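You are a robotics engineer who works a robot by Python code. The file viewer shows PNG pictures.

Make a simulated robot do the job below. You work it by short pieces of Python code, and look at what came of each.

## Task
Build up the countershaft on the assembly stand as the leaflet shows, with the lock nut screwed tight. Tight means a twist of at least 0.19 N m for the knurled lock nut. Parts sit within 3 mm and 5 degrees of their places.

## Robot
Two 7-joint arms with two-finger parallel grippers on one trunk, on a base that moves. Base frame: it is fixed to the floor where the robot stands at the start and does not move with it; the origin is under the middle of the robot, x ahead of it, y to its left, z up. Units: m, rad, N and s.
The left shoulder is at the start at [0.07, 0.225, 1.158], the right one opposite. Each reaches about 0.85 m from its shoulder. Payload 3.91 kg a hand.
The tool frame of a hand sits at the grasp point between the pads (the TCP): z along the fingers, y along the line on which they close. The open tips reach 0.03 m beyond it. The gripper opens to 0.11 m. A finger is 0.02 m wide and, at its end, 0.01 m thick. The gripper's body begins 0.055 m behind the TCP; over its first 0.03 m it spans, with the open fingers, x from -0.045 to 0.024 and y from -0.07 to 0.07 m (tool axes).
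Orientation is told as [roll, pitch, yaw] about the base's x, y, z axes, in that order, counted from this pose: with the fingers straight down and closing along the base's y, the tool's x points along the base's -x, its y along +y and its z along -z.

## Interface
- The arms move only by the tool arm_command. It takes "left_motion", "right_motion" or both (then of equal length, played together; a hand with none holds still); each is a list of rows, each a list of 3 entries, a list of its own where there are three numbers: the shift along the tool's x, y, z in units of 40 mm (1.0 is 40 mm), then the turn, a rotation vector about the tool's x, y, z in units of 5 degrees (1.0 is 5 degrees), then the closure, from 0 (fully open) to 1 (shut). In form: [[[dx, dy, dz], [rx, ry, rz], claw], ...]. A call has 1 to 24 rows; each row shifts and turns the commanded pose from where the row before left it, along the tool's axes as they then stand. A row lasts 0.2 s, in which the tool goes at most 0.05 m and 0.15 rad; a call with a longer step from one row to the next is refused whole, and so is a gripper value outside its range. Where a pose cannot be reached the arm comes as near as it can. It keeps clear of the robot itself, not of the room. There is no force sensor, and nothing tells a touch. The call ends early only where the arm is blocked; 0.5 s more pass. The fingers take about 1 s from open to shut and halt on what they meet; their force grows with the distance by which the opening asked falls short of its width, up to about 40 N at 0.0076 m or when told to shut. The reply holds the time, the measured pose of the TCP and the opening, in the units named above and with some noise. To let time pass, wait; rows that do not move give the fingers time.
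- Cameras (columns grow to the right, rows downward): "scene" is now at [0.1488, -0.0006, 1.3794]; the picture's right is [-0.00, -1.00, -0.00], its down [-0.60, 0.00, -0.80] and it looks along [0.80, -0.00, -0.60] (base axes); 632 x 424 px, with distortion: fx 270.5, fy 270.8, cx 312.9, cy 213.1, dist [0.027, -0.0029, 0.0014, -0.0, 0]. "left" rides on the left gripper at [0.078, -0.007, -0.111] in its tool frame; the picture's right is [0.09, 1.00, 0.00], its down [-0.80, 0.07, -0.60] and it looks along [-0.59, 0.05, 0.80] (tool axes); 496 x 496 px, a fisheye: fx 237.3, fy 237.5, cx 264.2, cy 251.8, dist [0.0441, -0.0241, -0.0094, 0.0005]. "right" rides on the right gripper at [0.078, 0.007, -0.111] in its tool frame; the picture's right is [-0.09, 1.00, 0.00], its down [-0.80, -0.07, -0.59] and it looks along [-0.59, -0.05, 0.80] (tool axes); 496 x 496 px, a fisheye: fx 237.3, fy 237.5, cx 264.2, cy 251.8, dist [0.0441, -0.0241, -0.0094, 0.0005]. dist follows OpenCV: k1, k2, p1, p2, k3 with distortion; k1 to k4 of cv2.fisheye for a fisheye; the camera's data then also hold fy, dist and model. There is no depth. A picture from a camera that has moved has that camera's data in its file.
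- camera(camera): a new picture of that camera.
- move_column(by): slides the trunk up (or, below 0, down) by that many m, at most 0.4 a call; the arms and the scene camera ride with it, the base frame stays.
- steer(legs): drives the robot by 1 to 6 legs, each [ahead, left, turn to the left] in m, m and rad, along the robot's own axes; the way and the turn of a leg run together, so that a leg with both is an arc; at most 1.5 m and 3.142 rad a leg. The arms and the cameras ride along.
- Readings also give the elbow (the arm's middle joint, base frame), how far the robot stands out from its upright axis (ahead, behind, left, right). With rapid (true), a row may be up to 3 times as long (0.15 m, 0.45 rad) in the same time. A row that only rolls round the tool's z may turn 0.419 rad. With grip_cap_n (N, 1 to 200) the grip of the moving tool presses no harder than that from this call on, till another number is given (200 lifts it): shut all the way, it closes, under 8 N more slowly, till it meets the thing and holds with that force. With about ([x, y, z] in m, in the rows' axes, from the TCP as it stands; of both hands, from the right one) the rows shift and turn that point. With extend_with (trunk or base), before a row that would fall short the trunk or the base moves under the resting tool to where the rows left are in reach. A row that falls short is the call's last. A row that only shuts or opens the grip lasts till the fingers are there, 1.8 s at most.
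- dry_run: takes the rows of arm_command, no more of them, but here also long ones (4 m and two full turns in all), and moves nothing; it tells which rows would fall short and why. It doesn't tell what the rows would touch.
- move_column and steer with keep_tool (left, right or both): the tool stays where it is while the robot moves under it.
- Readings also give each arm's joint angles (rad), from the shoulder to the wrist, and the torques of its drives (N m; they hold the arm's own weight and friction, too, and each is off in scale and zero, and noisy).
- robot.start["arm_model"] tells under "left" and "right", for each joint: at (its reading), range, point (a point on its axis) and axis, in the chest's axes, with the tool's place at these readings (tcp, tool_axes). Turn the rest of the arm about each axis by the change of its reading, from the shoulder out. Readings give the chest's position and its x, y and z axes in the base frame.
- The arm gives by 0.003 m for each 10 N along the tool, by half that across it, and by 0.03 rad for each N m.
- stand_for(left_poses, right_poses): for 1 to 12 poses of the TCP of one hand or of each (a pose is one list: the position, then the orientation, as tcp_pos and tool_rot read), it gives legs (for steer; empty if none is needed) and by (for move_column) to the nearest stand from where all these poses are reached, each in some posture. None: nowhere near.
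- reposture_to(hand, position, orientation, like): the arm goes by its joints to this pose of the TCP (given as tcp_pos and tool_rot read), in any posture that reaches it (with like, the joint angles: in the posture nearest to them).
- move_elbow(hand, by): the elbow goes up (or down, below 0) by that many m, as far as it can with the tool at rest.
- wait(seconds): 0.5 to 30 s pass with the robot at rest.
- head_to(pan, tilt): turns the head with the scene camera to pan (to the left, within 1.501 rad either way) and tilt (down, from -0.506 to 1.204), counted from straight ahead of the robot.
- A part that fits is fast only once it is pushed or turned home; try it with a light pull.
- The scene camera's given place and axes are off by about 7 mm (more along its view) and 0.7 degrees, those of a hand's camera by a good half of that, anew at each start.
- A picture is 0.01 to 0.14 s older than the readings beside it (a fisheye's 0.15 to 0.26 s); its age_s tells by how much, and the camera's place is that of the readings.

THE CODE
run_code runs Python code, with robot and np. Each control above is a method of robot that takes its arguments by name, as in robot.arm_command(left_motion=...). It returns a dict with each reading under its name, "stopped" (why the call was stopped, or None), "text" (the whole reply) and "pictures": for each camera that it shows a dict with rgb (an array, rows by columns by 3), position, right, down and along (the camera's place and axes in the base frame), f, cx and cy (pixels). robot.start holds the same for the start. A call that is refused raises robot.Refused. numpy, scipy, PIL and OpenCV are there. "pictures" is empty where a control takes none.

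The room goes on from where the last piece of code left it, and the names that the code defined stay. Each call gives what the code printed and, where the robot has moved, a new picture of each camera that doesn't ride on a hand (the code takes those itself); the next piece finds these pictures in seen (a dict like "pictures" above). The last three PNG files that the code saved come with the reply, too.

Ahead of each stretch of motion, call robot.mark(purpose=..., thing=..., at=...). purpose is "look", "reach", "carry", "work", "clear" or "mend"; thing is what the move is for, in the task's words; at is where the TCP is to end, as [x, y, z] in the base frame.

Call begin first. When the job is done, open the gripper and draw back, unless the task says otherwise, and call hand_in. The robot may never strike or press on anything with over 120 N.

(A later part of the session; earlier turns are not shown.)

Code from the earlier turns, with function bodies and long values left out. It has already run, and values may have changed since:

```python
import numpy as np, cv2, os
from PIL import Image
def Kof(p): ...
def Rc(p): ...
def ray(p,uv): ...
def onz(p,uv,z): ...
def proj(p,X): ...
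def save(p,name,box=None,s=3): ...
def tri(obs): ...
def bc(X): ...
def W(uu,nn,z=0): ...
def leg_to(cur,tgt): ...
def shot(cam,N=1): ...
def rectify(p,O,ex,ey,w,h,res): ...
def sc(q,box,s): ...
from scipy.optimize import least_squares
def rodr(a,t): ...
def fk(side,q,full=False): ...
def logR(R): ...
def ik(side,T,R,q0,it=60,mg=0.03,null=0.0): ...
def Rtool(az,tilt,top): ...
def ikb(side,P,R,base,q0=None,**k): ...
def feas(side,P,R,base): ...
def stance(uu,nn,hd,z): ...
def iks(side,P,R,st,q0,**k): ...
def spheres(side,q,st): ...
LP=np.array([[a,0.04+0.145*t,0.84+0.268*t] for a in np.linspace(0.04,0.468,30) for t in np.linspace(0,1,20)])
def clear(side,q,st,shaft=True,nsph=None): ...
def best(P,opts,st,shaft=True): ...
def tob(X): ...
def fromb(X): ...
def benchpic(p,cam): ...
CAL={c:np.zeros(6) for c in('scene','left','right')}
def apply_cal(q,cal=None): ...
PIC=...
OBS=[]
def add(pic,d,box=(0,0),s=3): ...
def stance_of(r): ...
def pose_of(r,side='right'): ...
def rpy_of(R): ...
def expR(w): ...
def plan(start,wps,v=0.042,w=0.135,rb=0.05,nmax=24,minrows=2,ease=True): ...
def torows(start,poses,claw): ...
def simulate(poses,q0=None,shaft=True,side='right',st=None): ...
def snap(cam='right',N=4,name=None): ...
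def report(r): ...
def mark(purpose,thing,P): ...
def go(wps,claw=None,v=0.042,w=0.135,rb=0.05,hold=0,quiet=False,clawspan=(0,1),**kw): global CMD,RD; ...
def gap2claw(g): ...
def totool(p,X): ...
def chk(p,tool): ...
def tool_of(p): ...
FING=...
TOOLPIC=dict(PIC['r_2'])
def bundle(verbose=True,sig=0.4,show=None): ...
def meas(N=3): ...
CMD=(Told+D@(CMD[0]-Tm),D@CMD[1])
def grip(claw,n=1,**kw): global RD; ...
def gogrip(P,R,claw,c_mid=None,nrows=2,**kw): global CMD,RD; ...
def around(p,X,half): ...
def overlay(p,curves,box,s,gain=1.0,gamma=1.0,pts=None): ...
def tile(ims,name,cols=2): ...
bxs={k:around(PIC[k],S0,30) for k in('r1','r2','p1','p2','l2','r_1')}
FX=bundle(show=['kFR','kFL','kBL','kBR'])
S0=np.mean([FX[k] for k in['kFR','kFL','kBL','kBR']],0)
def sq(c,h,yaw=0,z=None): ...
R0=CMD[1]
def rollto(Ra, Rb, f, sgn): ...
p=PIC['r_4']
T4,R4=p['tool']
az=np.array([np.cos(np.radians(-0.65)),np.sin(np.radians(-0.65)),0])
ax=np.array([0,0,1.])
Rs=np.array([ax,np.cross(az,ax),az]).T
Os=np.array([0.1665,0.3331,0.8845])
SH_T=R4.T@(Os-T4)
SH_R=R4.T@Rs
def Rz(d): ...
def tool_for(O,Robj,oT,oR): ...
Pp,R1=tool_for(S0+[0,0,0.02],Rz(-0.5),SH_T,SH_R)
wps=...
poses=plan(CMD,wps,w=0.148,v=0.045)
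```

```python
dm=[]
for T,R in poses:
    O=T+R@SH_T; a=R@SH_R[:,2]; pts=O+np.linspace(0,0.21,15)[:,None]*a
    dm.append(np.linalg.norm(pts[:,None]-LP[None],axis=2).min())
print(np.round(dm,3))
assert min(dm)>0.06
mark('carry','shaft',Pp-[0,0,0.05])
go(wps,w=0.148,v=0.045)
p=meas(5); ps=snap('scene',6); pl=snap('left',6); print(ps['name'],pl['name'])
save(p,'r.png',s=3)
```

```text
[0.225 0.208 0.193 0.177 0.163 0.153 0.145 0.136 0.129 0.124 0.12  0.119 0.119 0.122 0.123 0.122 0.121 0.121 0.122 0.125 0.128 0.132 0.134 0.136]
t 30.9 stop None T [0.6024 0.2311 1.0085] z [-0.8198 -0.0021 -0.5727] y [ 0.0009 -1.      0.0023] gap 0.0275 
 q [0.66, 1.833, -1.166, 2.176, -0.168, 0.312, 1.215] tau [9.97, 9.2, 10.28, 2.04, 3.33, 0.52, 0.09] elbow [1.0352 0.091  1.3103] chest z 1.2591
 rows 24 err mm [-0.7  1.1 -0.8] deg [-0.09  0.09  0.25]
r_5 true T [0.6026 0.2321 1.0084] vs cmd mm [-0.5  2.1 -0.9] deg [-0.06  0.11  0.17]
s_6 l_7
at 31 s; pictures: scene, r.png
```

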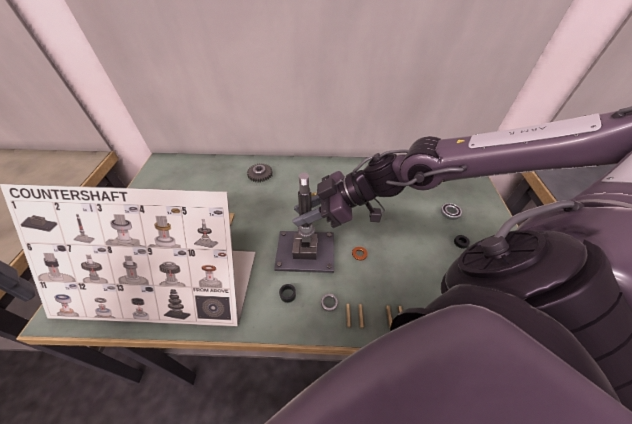

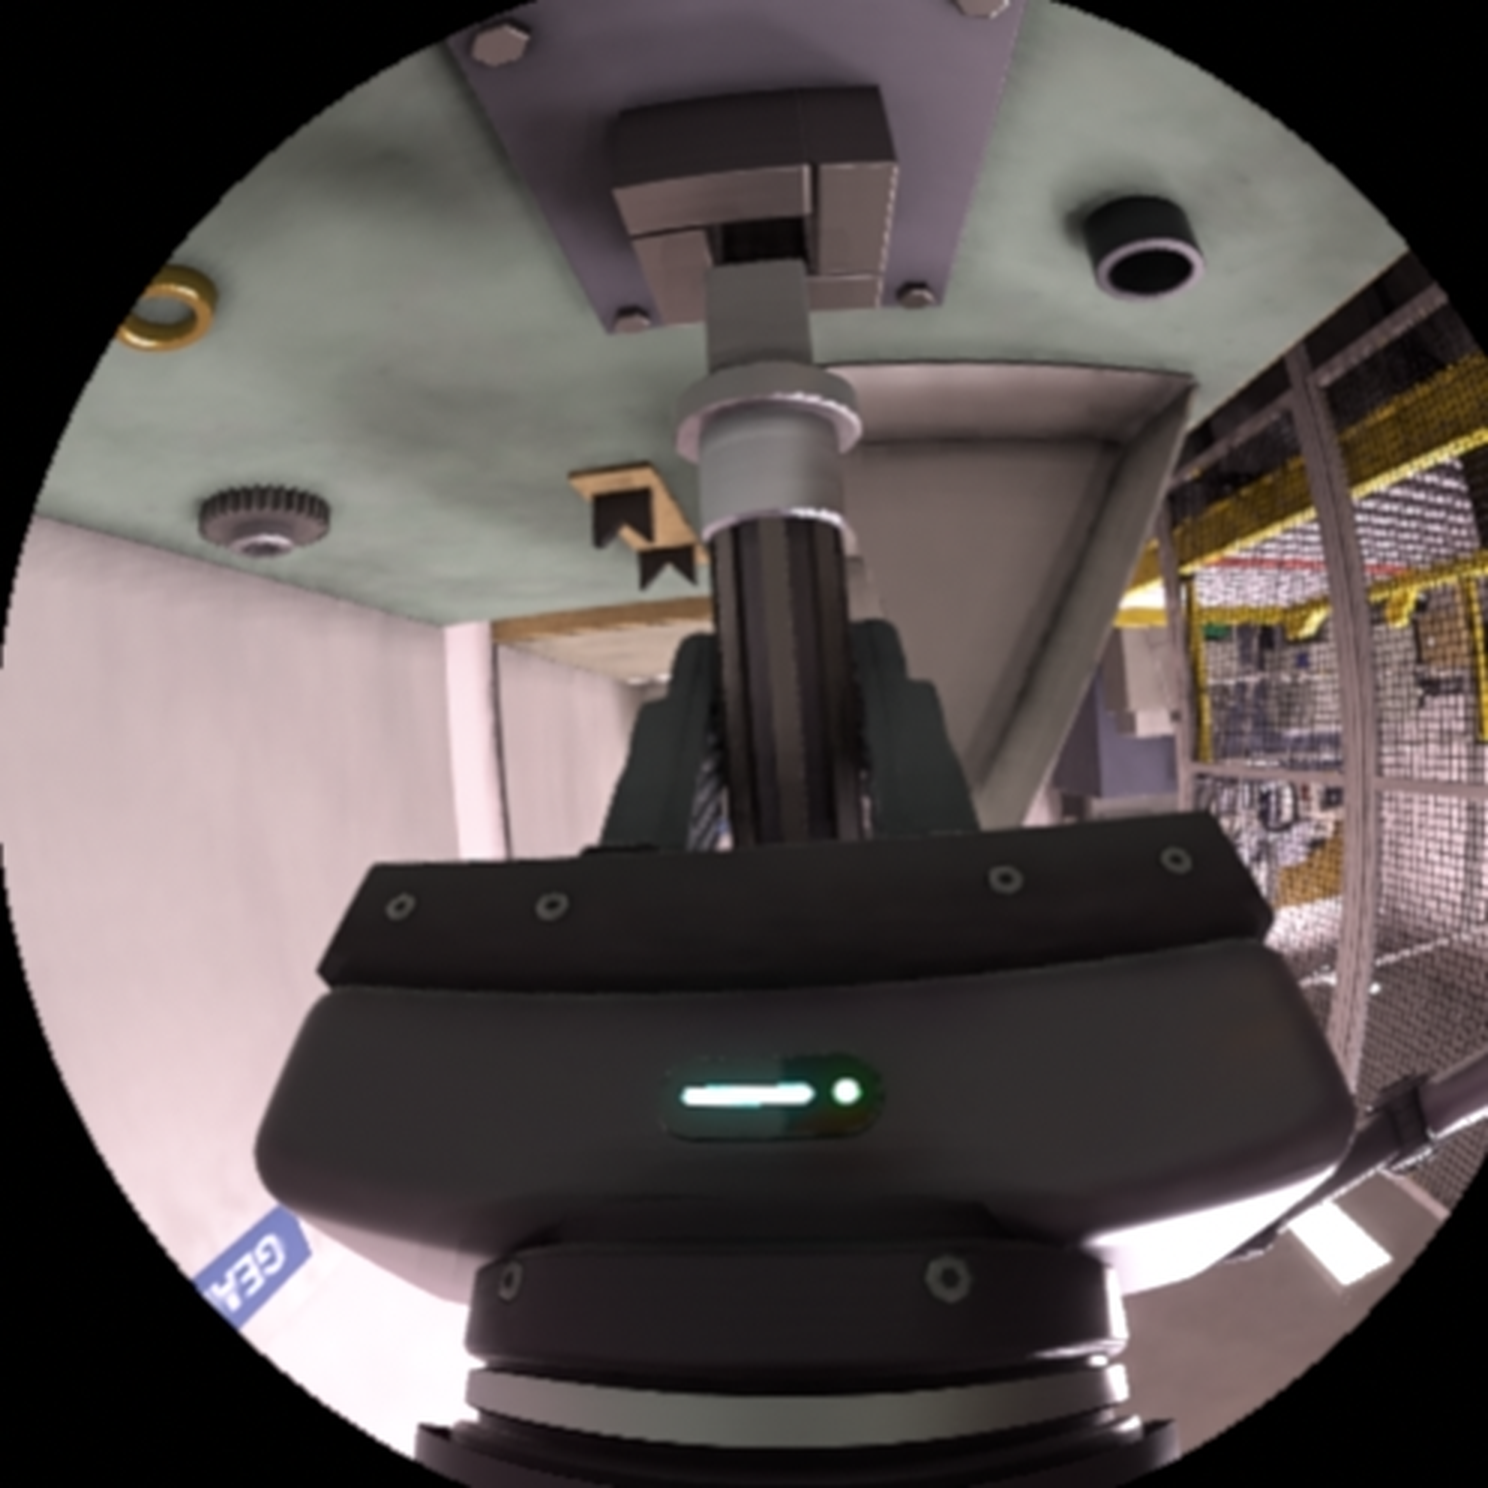

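```python
def circ(O,R,r,z,n=49,a0=0,a1=360):
    t=np.radians(np.linspace(a0,a1,n)); return O+np.c_[r*np.cos(t),r*np.sin(t),np.full(n,z)]@R.T
def seg(a,b,n=12): return np.array(a)+np.linspace(0,1,n)[:,None]*(np.array(b)-np.array(a))
def sil(p,O,R,r,z0,z1):
    c=(p['position']-O)@R; d=np.hypot(c[0],c[1]); a=np.arctan2(c[1],c[0]); b=np.arccos(min(r/d,1)); out=[]
    for s in(1,-1):
        x,y=r*np.cos(a+s*b),r*np.sin(a+s*b); out.append(O+seg([x,y,z0],[x,y,z1])@R.T)
    return out
def shaftcurves(p,O,R,h=0.011):
    cs=[O+sq(np.zeros(3),h)@R.T]
    for x,y in[(1,1),(1,-1),(-1,1),(-1,-1)]: cs.append(O+seg([x*h,y*h,0],[x*h,y*h,0.03])@R.T)
    cs+=[circ(O,R,0.02,0.0315),circ(O,R,0.02,0.0395),circ(O,R,0.015,0.060),circ(O,R,0.01,0.1935),circ(O,R,0.0095,0.209)]
    cs+=sil(p,O,R,0.015,0.04,0.06)+sil(p,O,R,0.01,0.169,0.1935)+sil(p,O,R,0.014,0.06,0.169)
    return cs
p=PIC['r_5']; T,R=p['tool']; O=T+R@SH_T; Rr=R@SH_R; print(O,Rr)
sock=[sq(S0,0.0115,-0.5),sq(S0,0.0305,-0.5),sq(S0,0.0305,-0.5,0.856)]
Image.fromarray(overlay(p,sock+shaftcurves(p,O,Rr),(190,20,320,190),9,1.3,0.75)).save('a.png')
ps=PIC['s_6'];pl=PIC['l_7']
tile([overlay(ps,sock+shaftcurves(ps,O,Rr),(280,165,330,265),14,1.2,0.8),overlay(ps,[],(280,165,330,265),14,1.2,0.8)],'b.png')
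tile([overlay(pl,sock+shaftcurves(pl,O,Rr),(10,120,80,240),10,1.2,0.8),overlay(pl,[],(10,120,80,240),10,1.2,0.8)],'c.png')
```

```text
[0.5949 0.2321 0.9045] [[ 1.      0.0058  0.0019]
 [-0.0058  1.      0.001 ]
 [-0.0019 -0.001   1.    ]]
at 31 s; pictures: a.png, b.png, c.png
```

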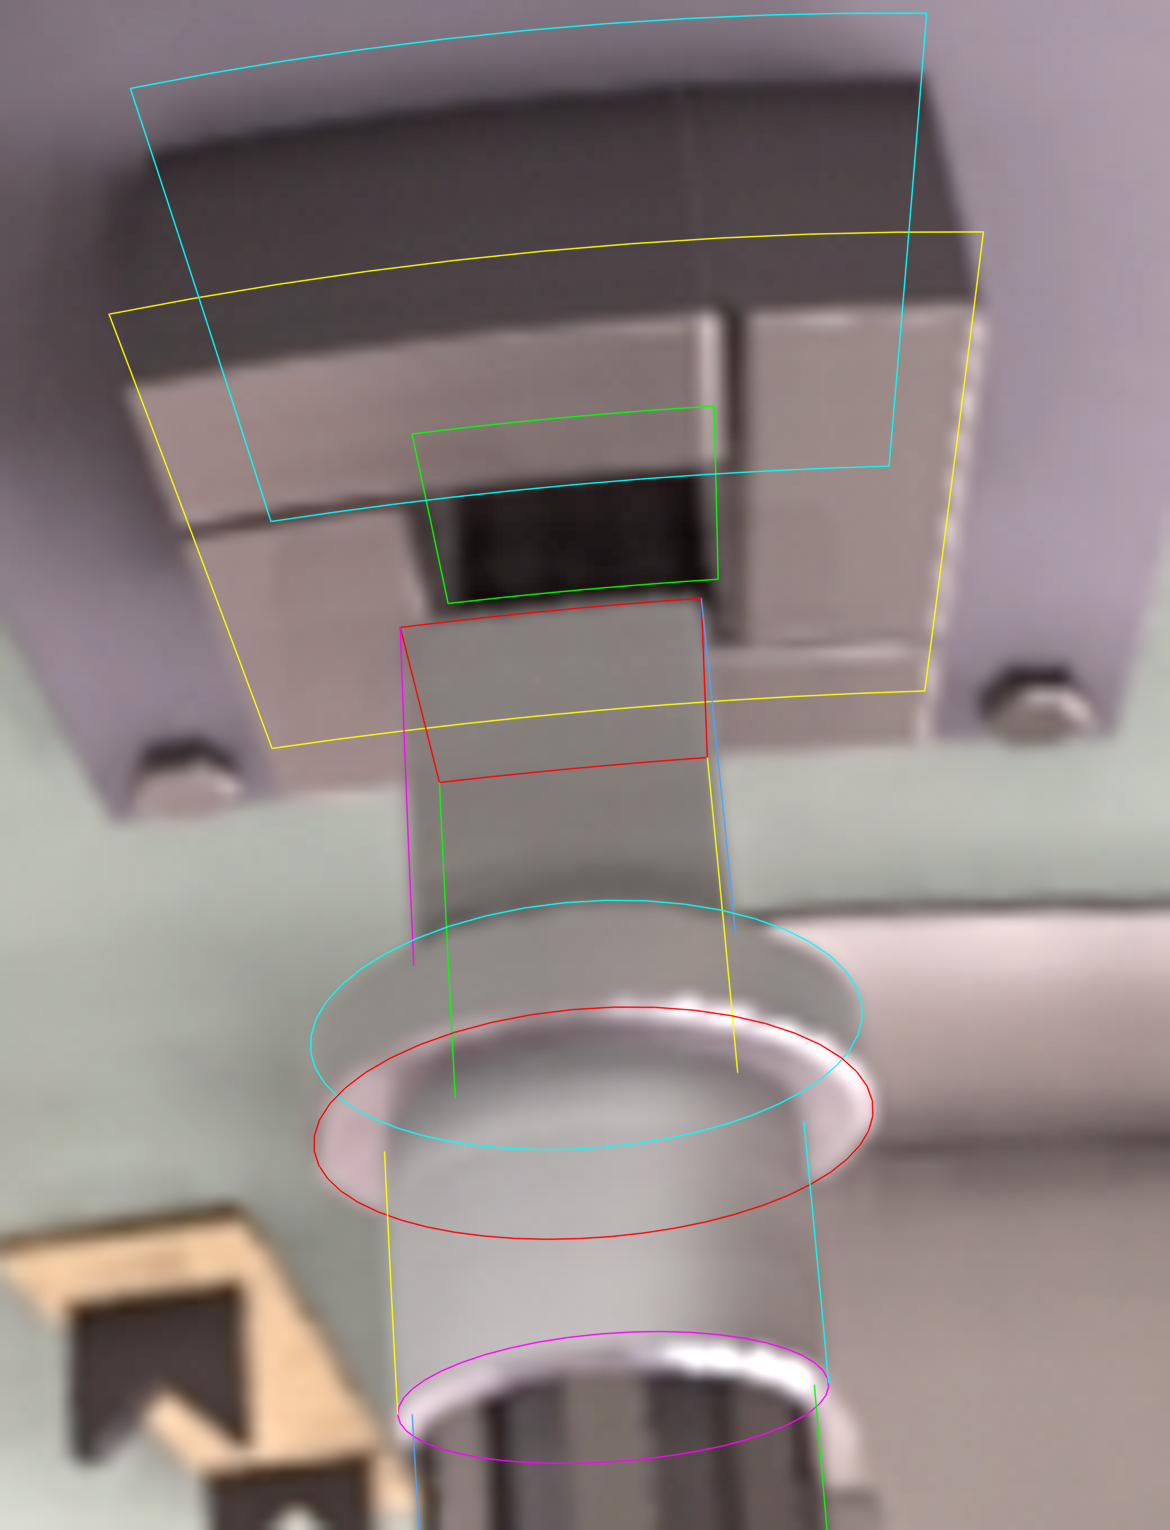

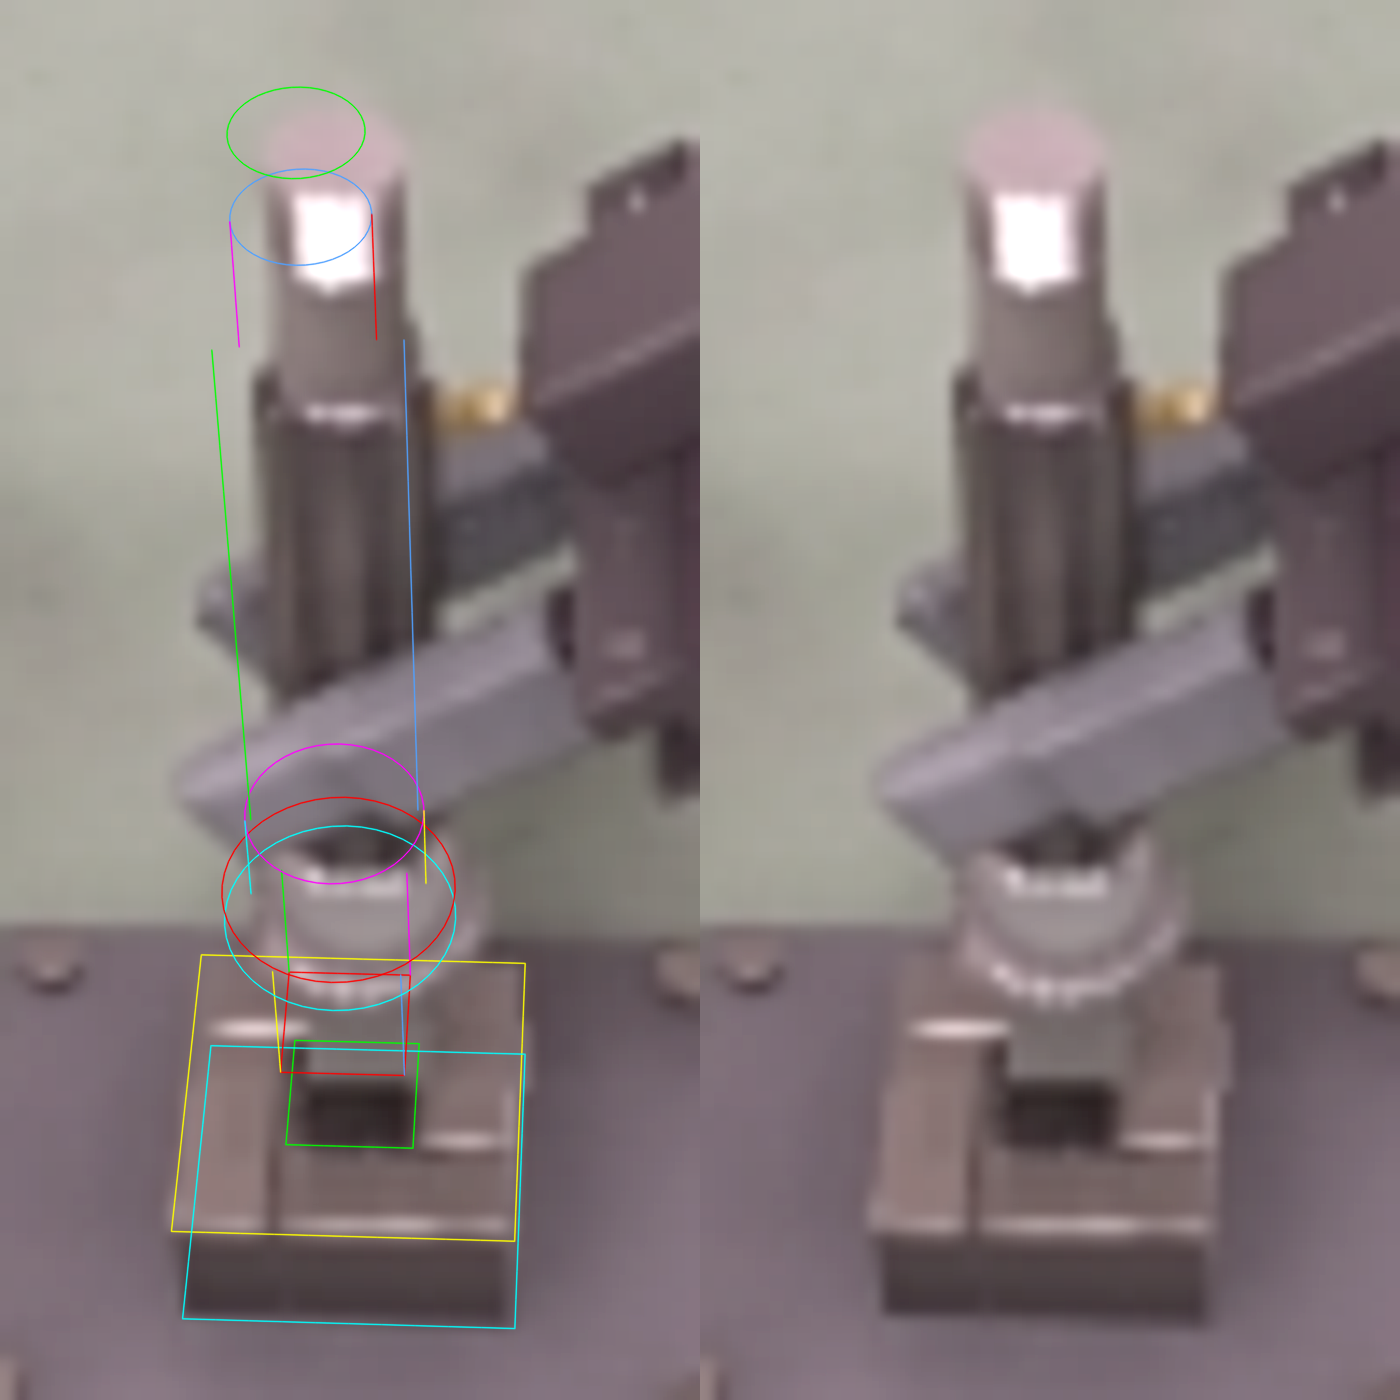

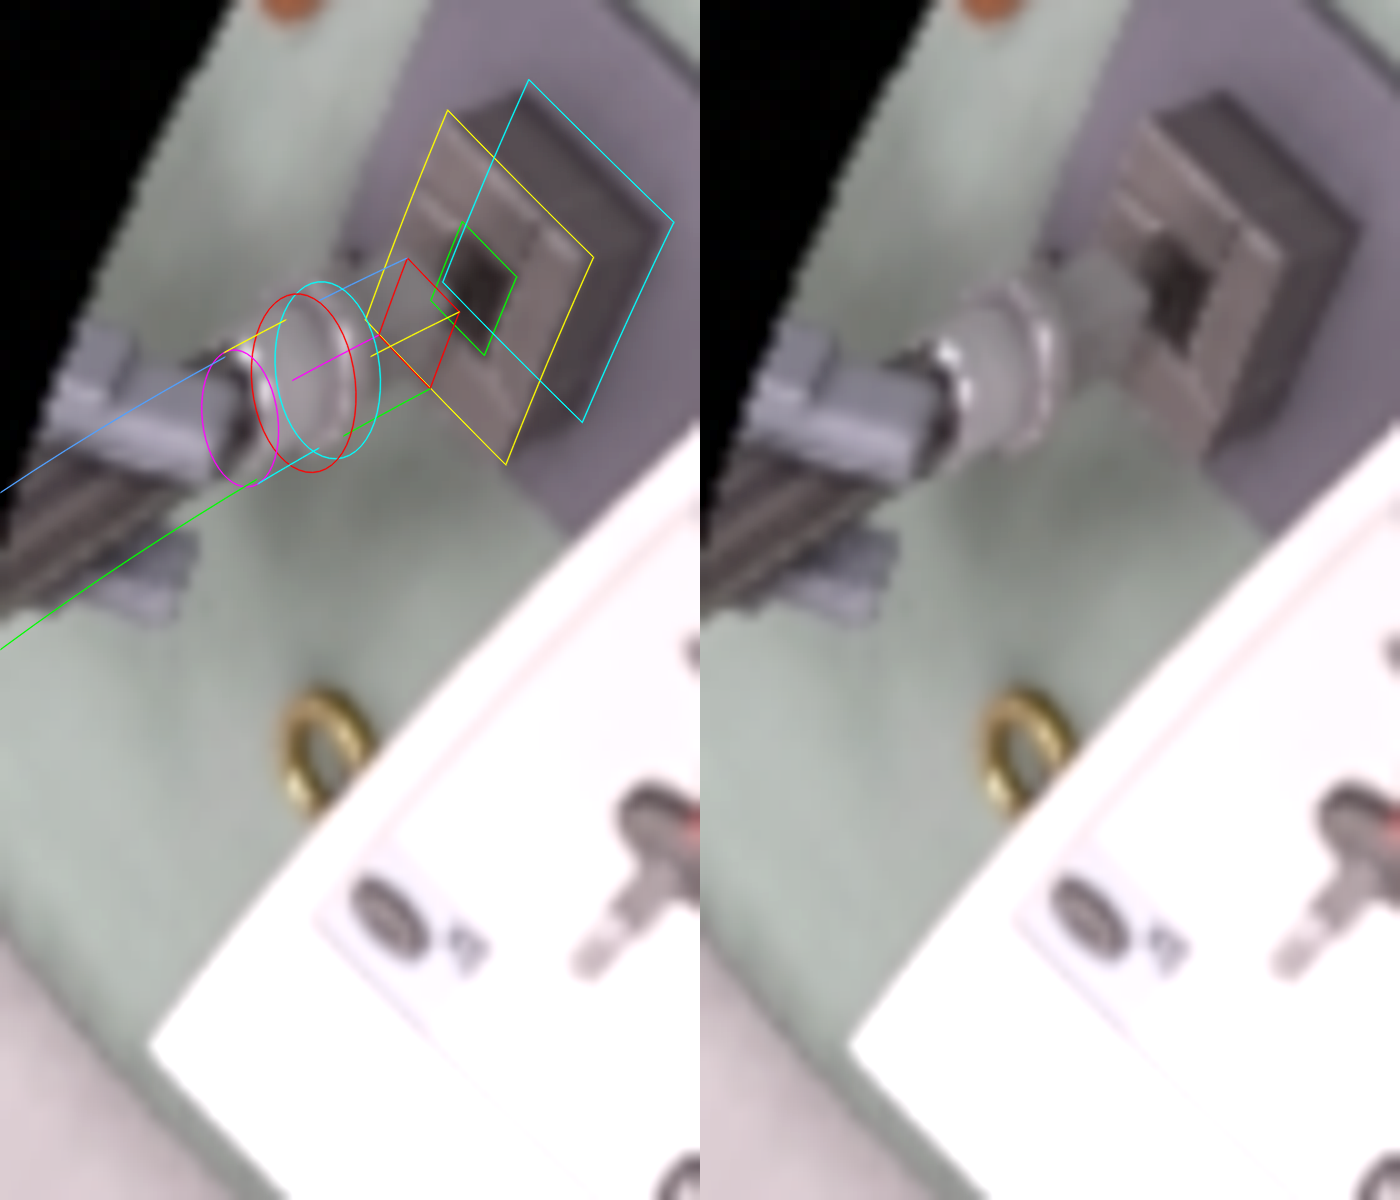

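```python
def fingers(tool,gap):
    T,R=tool; cs=[]
    for s in(1,-1):
        y0,y1=s*gap/2,s*(gap/2+0.01)
        for y in(y0,y1): cs.append(T+np.vstack([seg([-.01,y,-.05],[-.01,y,.03]),seg([-.01,y,.03],[.01,y,.03]),seg([.01,y,.03],[.01,y,-.05])])@R.T)
    return cs
ims=[overlay(ps,fingers(PIC['r_5']['tool'],0.0275),(280,185,340,245),14,1.2,0.8)]
for a,b in(('p2','r2'),('p1','r1')):
    t=PIC[b]['tool']; ims.append(overlay(PIC[a],fingers(t,0.11),around(PIC[a],t[0],70),6,1.2,0.8))
ims.append(overlay(pl,fingers(PIC['r_5']['tool'],0.0275),(0,135,60,195),14,1.2,0.8))
tile(ims,'a.png')
bx5=(190,20)
add('r_5',dict(kBR=(122,386),kFR=(988,303),kFL=(930,745),kBL=(275,800),scr_bl=(187,795),scr_fl=(1035,715)),bx5,9)
add('r_5',dict(scr_br=(501,47),brass=(165,315),crBR=(569,477),crFR=(650,465),BR=(1197,381)))
CAL0={k:v.copy() for k,v in CAL.items()}
FX=bundle(show=['kFR','kFL','kBL','kBR','scr_bl','scr_fl','scr_br','brass','crBR','crFR','BR','thrTop','copper'])
```

```text
scene [-0.0047 -0.0017  0.001  -0.0016  0.0016  0.0156] [0.001  0.0015 0.0008 0.0021 0.0012 0.0009]
left [ 0.0025  0.0067 -0.0043 -0.0005 -0.0047 -0.0034] [0.0018 0.0016 0.0012 0.003  0.0032 0.0021]
right [ 0.0006  0.0012 -0.0056  0.0017  0.0064  0.0023] [0.0003 0.0003 0.0005 0.0008 0.0009 0.001 ]
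fingers [[-0.1, 0.7], [-0.4, 0.1], [-2.8, 0.1], [-2.3, -0.1], [0.2, 0.3], [-0.3, -0.1], [-2.8, -0.5], [-2.7, -1.0]]
BR [0.4577 0.0333 0.8536] [0.0005 0.0005 0.0006] [('p1', [-0.0, -0.5]), ('l1', [-0.0, -0.2]), ('r1', [-0.1, 0.8]), ('p2', [-0.0, -0.0]), ('r2', [-0.2, -0.5]), ('l2', [0.2, -0.3]), ('p0', [-0.0, 0.6]), ('r_1', [-1.1, -0.6]), ('r_5', [-0.1, -0.0])]
brass [0.6153 0.4219 0.8556] [0.0007 0.0013 0.001 ] [('p1', [0.3, 0.2]), ('r1', [0.1, 0.2]), ('p2', [0.1, 0.2]), ('r2', [0.3, 0.2]), ('r_1', [-0.8, -0.5]), ('r_5', [-1.0, -0.1])]
copper [0.7389 0.2272 0.8509] [0.0009 0.001  0.0019] [('p1', [-0.1, -0.1]), ('r1', [-0.1, 0.3]), ('l1', [0.1, 0.1]), ('p2', [-0.0, 0.2]), ('r2', [0.0, -0.3])]
crBR [0.3778 0.3554 0.8529] [0.0004 0.0004 0.0007] [('r_2', [-0.2, 0.1]), ('r_1', [0.1, -0.3]), ('r2', [0.2, -0.2]), ('r_5', [-0.8, 0.0])]
crFR [0.378  0.3068 0.8533] [0.0004 0.0003 0.0007] [('r_2', [-0.1, -0.0]), ('r_1', [0.1, -0.1]), ('r2', [-1.2, 0.1]), ('r_5', [0.1, -0.0])]
kBL [0.5658 0.2602 0.89  ] [0.0006 0.0004 0.0006] [('r1', [-0.6, -0.1]), ('r2', [0.0, -0.3]), ('p1', [-0.1, 0.2]), ('p2', [0.2, 0.0]), ('l2', [-0.5, 1.0]), ('r_1', [0.2, -1.0]), ('r_5', [0.1, -0.0])]
kBR [0.6266 0.2589 0.8907] [0.0005 0.0004 0.0007] [('r1', [0.0, 0.1]), ('r2', [0.1, -0.6]), ('p1', [0.1, -0.0]), ('p2', [-0.3, 0.2]), ('r_5', [-0.1, 0.0])]
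kFL [0.5646 0.1986 0.89  ] [0.0006 0.0004 0.0006] [('r1', [-0.8, 0.4]), ('r2', [0.3, 0.1]), ('p1', [0.3, -0.0]), ('p2', [-0.4, -0.1]), ('l2', [0.3, 0.0]), ('r_5', [0.0, -0.1])]
kFR [0.6259 0.1982 0.8906] [0.0005 0.0004 0.0006] [('r1', [-0.2, 1.1]), ('r2', [0.2, 0.2]), ('p1', [-0.1, -0.1]), ('p2', [-0.1, -0.1]), ('l2', [0.1, -0.4]), ('r_5', [0.1, -0.1])]
scr_bl [0.5332 0.2764 0.865 ] [0.0006 0.0005 0.0008] [('p1', [0.4, -0.0]), ('r1', [0.1, 0.3]), ('p2', [0.1, -0.7]), ('r2', [-0.4, 0.3]), ('r_1', [-0.0, -0.7]), ('r_5', [0.5, -0.4])]
scr_br [0.6587 0.2755 0.8652] [0.0005 0.0006 0.0011] [('p1', [0.1, -0.7]), ('r1', [0.1, 1.0]), ('p2', [-0.1, -0.8]), ('r2', [0.1, 1.2]), ('r_5', [0.3, -0.4])]
scr_fl [0.5316 0.1813 0.8642] [0.0006 0.0005 0.0007] [('p1', [0.2, 0.2]), ('r1', [0.1, 0.4]), ('p2', [-0.4, 0.3]), ('r2', [-0.8, 1.1]), ('r_5', [0.2, -0.0])]
thrTop [0.3607 0.3327 0.8962] [0.0004 0.0004 0.0015] [('r_2', [0.1, -0.0]), ('r_1', [-0.2, 0.0])]
at 31 s; pictures: a.png
```

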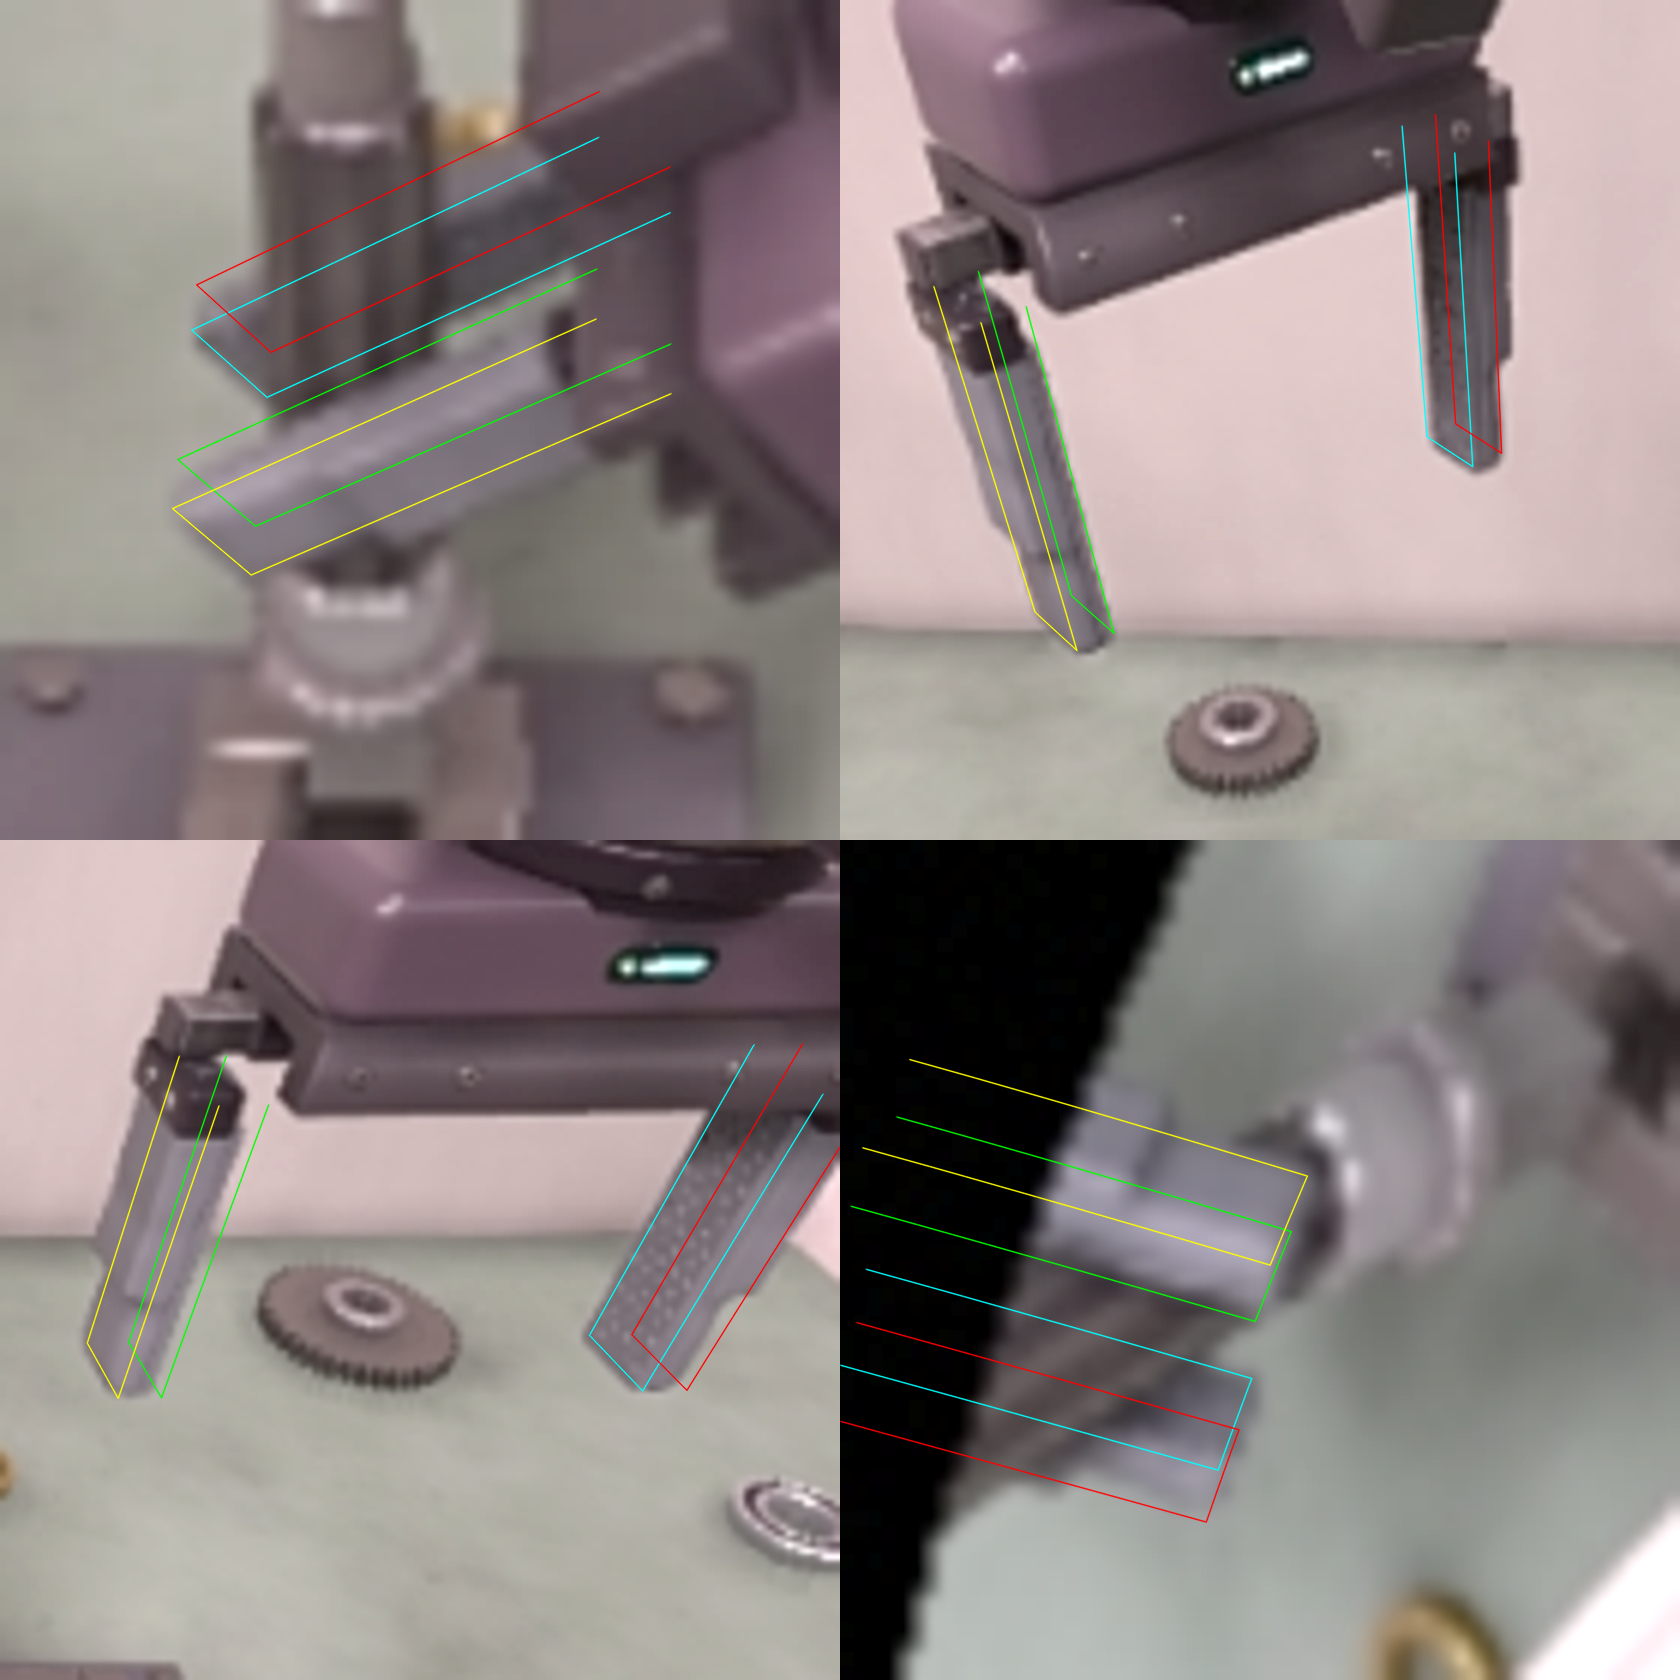

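```python
FPAR=np.zeros(3)
def bundle(verbose=True,sig=0.4,show=None):
    global FPAR
    names=sorted({k for _,k,_ in OBS if sum(1 for o in OBS if o[1]==k)>1})
    X0=[tri([(PIC[p],uv) for p,k,uv in OBS if k==nm])[0] for nm in names]
    cams=list(CAL); pri={'scene':[.007,.007,.012,.012,.012,.012],'left':[.004,.004,.006,.007,.007,.007],'right':[.004,.004,.006,.007,.007,.007]}
    bypic={p:[(names.index(k),uv) for pp,k,uv in OBS if pp==p and k in names] for p in PIC}
    FU=np.array([a for a,_ in FING])
    def FP(d): return np.array([[a*(0.0094+d[0]),y+np.sign(y)*d[1],0.0298+d[2]] for _,(a,y) in FING])
    def f(x):
        cal={c:x[6*i:6*i+6] for i,c in enumerate(cams)}; X=x[21:].reshape(-1,3); r=[]
        for p,l in bypic.items():
            if not l: continue
            q=apply_cal(dict(PIC[p]),cal); r.append(((proj(q,X[[i for i,_ in l]]).reshape(-1,2)-np.array([v for _,v in l]))/sig).ravel())
        r.append(((proj(apply_cal(dict(TOOLPIC),cal),FP(x[18:21]))-FU)/0.9).ravel()); r.append(x[18:21]/[0.001,0.002,0.001])
        for c in cams: r.append(cal[c]/pri[c])
        return np.concatenate(r)
    s=least_squares(f,np.r_[np.concatenate([CAL[c] for c in cams]),FPAR,np.ravel(X0)],loss='soft_l1',x_scale=0.01)
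    for i,c in enumerate(cams): CAL[c]=s.x[6*i:6*i+6].copy()
    FPAR=s.x[18:21].copy()
    for p in PIC: apply_cal(PIC[p])
    apply_cal(TOOLPIC)
    X=dict(zip(names,s.x[21:].reshape(-1,3))); sd=np.sqrt(np.diag(np.linalg.inv(s.jac.T@s.jac)))
    if verbose:
        for i,c in enumerate(cams): print(c,CAL[c],sd[6*i:6*i+6])
        print('fingers',FPAR,np.round(proj(TOOLPIC,FP(FPAR))-FU,1).tolist())
        for i,k in enumerate(names):
            if show is None or k in show: print(k,X[k],sd[21+3*i:24+3*i],[(p,np.round(proj(PIC[p],X[k])-uv,1).tolist()) for p,kk,uv in OBS if kk==k])
    return X
# drop the weak picks (thick leaflet corners, ring centres of tall rings, shaft curves)
OBS=[o for o in OBS if o[1] not in('TR','bspacer','seatTop','colTop','sqA','sqB','splTop') and not (o[0]=='r_5' and o[1] in('brass','scr_br','scr_bl','scr_fl'))]
FX=bundle()
```

```text
scene [-0.0039 -0.0023  0.0014 -0.0031  0.0009  0.0163] [0.0011 0.0017 0.0009 0.0022 0.0013 0.001 ]
left [ 0.0019  0.0056 -0.0054 -0.0033 -0.0038 -0.0031] [0.0019 0.0022 0.0015 0.0044 0.0032 0.0021]
right [-0.0001  0.0009 -0.0057  0.0012  0.0076  0.0025] [0.0004 0.0006 0.0006 0.0011 0.001  0.0012]
fingers [0.0002 0.001  0.0004] [[-0.8, 0.8], [-0.9, 0.5], [-0.8, -0.1], [-0.4, 0.1], [-0.3, 0.4], [-0.7, 0.3], [-0.9, -0.6], [-1.0, -0.7]]
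BL [0.0389 0.0424 0.8557] [0.0009 0.0007 0.0012] [('p1', [0.2, -0.2]), ('l1', [0.1, -0.2]), ('p2', [0.1, 0.0]), ('l2', [0.2, 0.2]), ('p0', [0.1, 0.1])]
BR [0.4579 0.0333 0.8533] [0.0005 0.0005 0.0007] [('p1', [-0.1, -0.6]), ('l1', [0.0, -0.1]), ('r1', [-0.1, 0.9]), ('p2', [-0.0, -0.0]), ('r2', [-0.3, -0.4]), ('l2', [0.3, -0.3]), ('p0', [-0.0, 0.3]), ('r_1', [-1.0, -0.5]), ('r_5', [0.1, -0.0])]
bighub [0.8778 0.5435 0.8686] [0.0023 0.0037 0.0037] [('p2', [0.0, 0.1]), ('p1', [0.0, -0.1]), ('r2', [0.0, 0.0])]
brass [0.616  0.4234 0.8534] [0.0006 0.0009 0.0017] [('p1', [0.2, 0.1]), ('r1', [-0.0, 0.1]), ('p2', [0.3, 0.1]), ('r2', [0.0, 0.2]), ('r_1', [-0.0, -0.2])]
brg1 [1.0209 0.3806 0.8541] [0.0027 0.0025 0.0032] [('p1', [-0.2, -0.1]), ('r1', [-0.0, 0.2]), ('p2', [0.1, 0.1]), ('r2', [0.0, -0.2])]
brg2 [1.1123 0.2569 0.8532] [0.0099 0.0053 0.0084] [('p1', [0.1, -0.0]), ('r1', [0.1, -0.0])]
copper [0.7392 0.2272 0.8505] [0.0009 0.001  0.002 ] [('p1', [-0.1, -0.2]), ('r1', [-0.1, 0.3]), ('l1', [0.2, 0.0]), ('p2', [-0.1, 0.2]), ('r2', [0.0, -0.3])]
corner [-0.0048  0.0017  0.8473] [0.0011 0.0008 0.0012] [('l1', [-0.1, 0.1]), ('r1', [-0.3, 0.6]), ('p2', [-0.2, 0.2]), ('r2', [0.2, 0.1]), ('l2', [-0.5, 0.0]), ('p0', [0.3, 0.2])]
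cornerR [ 1.2013 -0.0105  0.8344] [0.0075 0.0016 0.0055] [('r1', [0.1, 0.1]), ('p0', [0.3, -0.0])]
crBL [0.1545 0.3576 0.8505] [0.0029 0.0005 0.0041] [('r_2', [-0.4, -0.2]), ('r_1', [0.2, 0.1]), ('r_3', [0.1, 0.1])]
crBR [0.3776 0.3552 0.8527] [0.0005 0.0004 0.0008] [('r_2', [-0.1, 0.1]), ('r_1', [0.0, -0.2]), ('r2', [0.4, -0.2]), ('r_5', [-0.5, 0.0])]
crFL [0.1549 0.3089 0.8521] [0.0012 0.0005 0.0014] [('r_2', [-0.2, -0.5]), ('r2', [0.6, 0.0]), ('p0', [-0.4, -0.1]), ('r_3', [0.2, 0.5])]
crFR [0.3778 0.3065 0.8532] [0.0005 0.0004 0.0008] [('r_2', [0.0, -0.0]), ('r_1', [0.0, -0.1]), ('r2', [-1.0, 0.1]), ('r_5', [0.4, -0.0])]
foot [0.463  0.224  0.8504] [0.0007 0.0006 0.0016] [('r1', [-0.2, 0.2]), ('p2', [-0.2, -0.1]), ('r2', [0.3, -0.4]), ('r_1', [0.2, -0.0])]
footL [0.0449 0.2348 0.8527] [0.0056 0.0025 0.0045] [('r_1', [0.2, -0.7]), ('r_2', [-0.3, -0.2]), ('r_3', [0.2, 0.4])]
kBL [0.566  0.2604 0.8897] [0.0006 0.0005 0.0007] [('r1', [-0.6, 0.0]), ('r2', [-0.0, -0.3]), ('p1', [-0.1, 0.0]), ('p2', [0.1, -0.1]), ('l2', [-0.4, 1.0]), ('r_1', [0.5, -0.8]), ('r_5', [0.3, -0.1])]
kBR [0.6267 0.2593 0.8903] [0.0006 0.0004 0.0007] [('r1', [0.1, 0.2]), ('r2', [-0.0, -0.4]), ('p1', [-0.0, -0.2]), ('p2', [-0.4, -0.0]), ('r_5', [-0.0, -0.1])]
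kFL [0.5647 0.1989 0.8896] [0.0007 0.0004 0.0007] [('r1', [-0.8, 0.5]), ('r2', [0.2, 0.2]), ('p1', [0.2, -0.2]), ('p2', [-0.5, -0.2]), ('l2', [0.4, 0.2]), ('r_5', [0.2, -0.2])]
kFR [0.6261 0.1986 0.8901] [0.0005 0.0004 0.0007] [('r1', [-0.2, 1.2]), ('r2', [0.1, 0.4]), ('p1', [-0.2, -0.3]), ('p2', [-0.2, -0.2]), ('l2', [0.2, -0.2]), ('r_5', [0.2, -0.2])]
midhub [0.4248 0.539  0.8722] [0.0006 0.0013 0.0014] [('p2', [0.0, -0.1]), ('p1', [0.7, 0.0]), ('r2', [0.8, -0.4]), ('r_1', [0.6, -0.3]), ('r_2', [-0.1, 0.0])]
nut [1.0147 0.2706 0.8532] [0.0038 0.0022 0.0042] [('p1', [-0.1, 0.2]), ('r1', [0.1, 0.4]), ('r2', [-0.1, -0.3])]
scr_bl [0.5333 0.2759 0.8635] [0.0006 0.0006 0.0014] [('p1', [0.4, 0.3]), ('r1', [0.0, -0.2]), ('p2', [0.0, -0.3]), ('r2', [-0.2, -0.0]), ('r_1', [0.0, -0.4])]
scr_br [0.6597 0.2748 0.8616] [0.0009 0.0016 0.0027] [('p1', [0.2, 0.1]), ('r1', [-0.1, 0.1]), ('p2', [0.1, 0.1]), ('r2', [0.3, 0.4])]
scr_fl [0.532  0.1792 0.8673] [0.0008 0.0011 0.0026] [('p1', [0.7, 0.1]), ('r1', [-0.1, 0.0]), ('p2', [-0.6, 0.3]), ('r2', [-0.1, 0.5])]
scr_fr [0.6582 0.1788 0.8632] [0.0007 0.0012 0.0026] [('p1', [0.5, 0.0]), ('r1', [-0.1, 0.4]), ('p2', [-0.1, 0.8]), ('r2', [0.2, 0.5])]
sspacer [0.6577 0.0897 0.8583] [0.0007 0.0007 0.0013] [('p1', [-0.3, -0.4]), ('r1', [-0.2, -0.1]), ('l1', [-0.6, -0.3]), ('p2', [-0.1, 0.4]), ('r2', [0.4, -0.2]), ('l2', [-0.3, 0.2]), ('r_2', [0.6, -0.1])]
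thrTop [0.3604 0.3323 0.896 ] [0.0005 0.0004 0.0017] [('r_2', [0.1, -0.0]), ('r_1', [-0.3, 0.1])]
washer [0.9602 0.1561 0.8495] [0.0024 0.0012 0.003 ] [('p1', [-0.1, 0.1]), ('r1', [-0.1, 0.3]), ('r2', [0.1, -0.1])]
at 31 s; pictures: none, as the robot has not moved
```

```python
from scipy.ndimage import map_coordinates, spline_filter
def prep(p):
    if 'spl' not in p:
        a=p['rgb'].astype(float); a=255*(a/255)**2.2 if p.get('lin') else a
        p['spl']=[spline_filter(a[...,k],3) for k in range(3)]
    return p['spl']
def findedges(p,c,rng,pol=0):
    uv=proj(p,c).reshape(-1,2); t=np.gradient(uv,axis=0); t/=np.linalg.norm(t,axis=1,keepdims=True)+1e-9; nn=np.c_[t[:,1],-t[:,0]]
    s=np.arange(-rng-0.5,rng+0.501,0.1); P=uv[:,None]+s[None,:,None]*nn[:,None]; V=0
    for o in(-0.7,0,0.7):
        Q=P+o*t[:,None]; V=V+np.stack([map_coordinates(ch,[Q[...,1],Q[...,0]],order=3,prefilter=False) for ch in prep(p)],-1)/3
    G=V[:,10:]-V[:,:-10]; g=np.linalg.norm(G,axis=-1)
    if pol: g=g*(G.sum(-1)*pol>0)
    ss=s[5:-5]; k=(g*np.exp(-0.5*(ss/(rng*1.5))**2)).argmax(1); gm=g[np.arange(len(k)),k]
    ok=(k>0)&(k<len(ss)-1)&(gm>5); w=np.where(ok,np.minimum(1,gm/20),0)
    return uv+ss[k][:,None]*nn,nn,w
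def edgefit(model,x0,prior,rngs=(2.5,1.5,1.2),sig=0.35,verbose=True,pm=None):
    x=np.array(x0,float); x00=x.copy() if pm is None else np.array(pm,float); prior=np.array(prior,float)
    for rg in rngs:
        E=[findedges(e[0],e[1],rg,e[2] if len(e)>2 else 0) for e in model(x)]
        def f(y):
            return np.concatenate([(((proj(e[0],e[1]).reshape(-1,2)-q)*nn).sum(1)*w/sig) for e,(q,nn,w) in zip(model(y),E)]+[(y-x00)/prior])
        s=least_squares(f,x,loss='soft_l1',x_scale=prior); x=s.x
    sd=np.sqrt(np.diag(np.linalg.inv(s.jac.T@s.jac)))
    if verbose:
        res=[]
        for e,(q,nn,w) in zip(model(x),E):
            r=((proj(e[0],e[1]).reshape(-1,2)-q)*nn).sum(1); res.append('%.2f/%.2f(%d)'%(np.average(r,weights=w+1e-9),np.sqrt(np.average(r**2,weights=w+1e-9)),(w>0).sum()))
        print('res',' '.join(res))
    return x,sd
H=0.849
S0=np.mean([FX[k] for k in['kFR','kFL','kBL','kBR']],0);print(S0)
p=PIC['r_5']; T,R=p['tool']; O=T+R@SH_T+[0.0035,-0.0005,-0.0005]; Rr=R@SH_R
sock=[sq(S0,0.0115,-0.5),sq(S0,0.0305,-0.5),sq(S0,0.0305,-0.5,S0[2]-0.029)]
Image.fromarray(overlay(p,sock+shaftcurves(p,O,Rr),(190,20,320,190),9,1.3,0.75)).save('a.png')
tile([overlay(ps,sock+shaftcurves(ps,O,Rr),(280,165,330,265),14,1.2,0.8),overlay(pl,sock+shaftcurves(pl,O,Rr),(10,120,80,240),11,1.2,0.8)],'b.png')
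```

```text
[0.5959 0.2293 0.8899]
at 31 s; pictures: a.png, b.png
```

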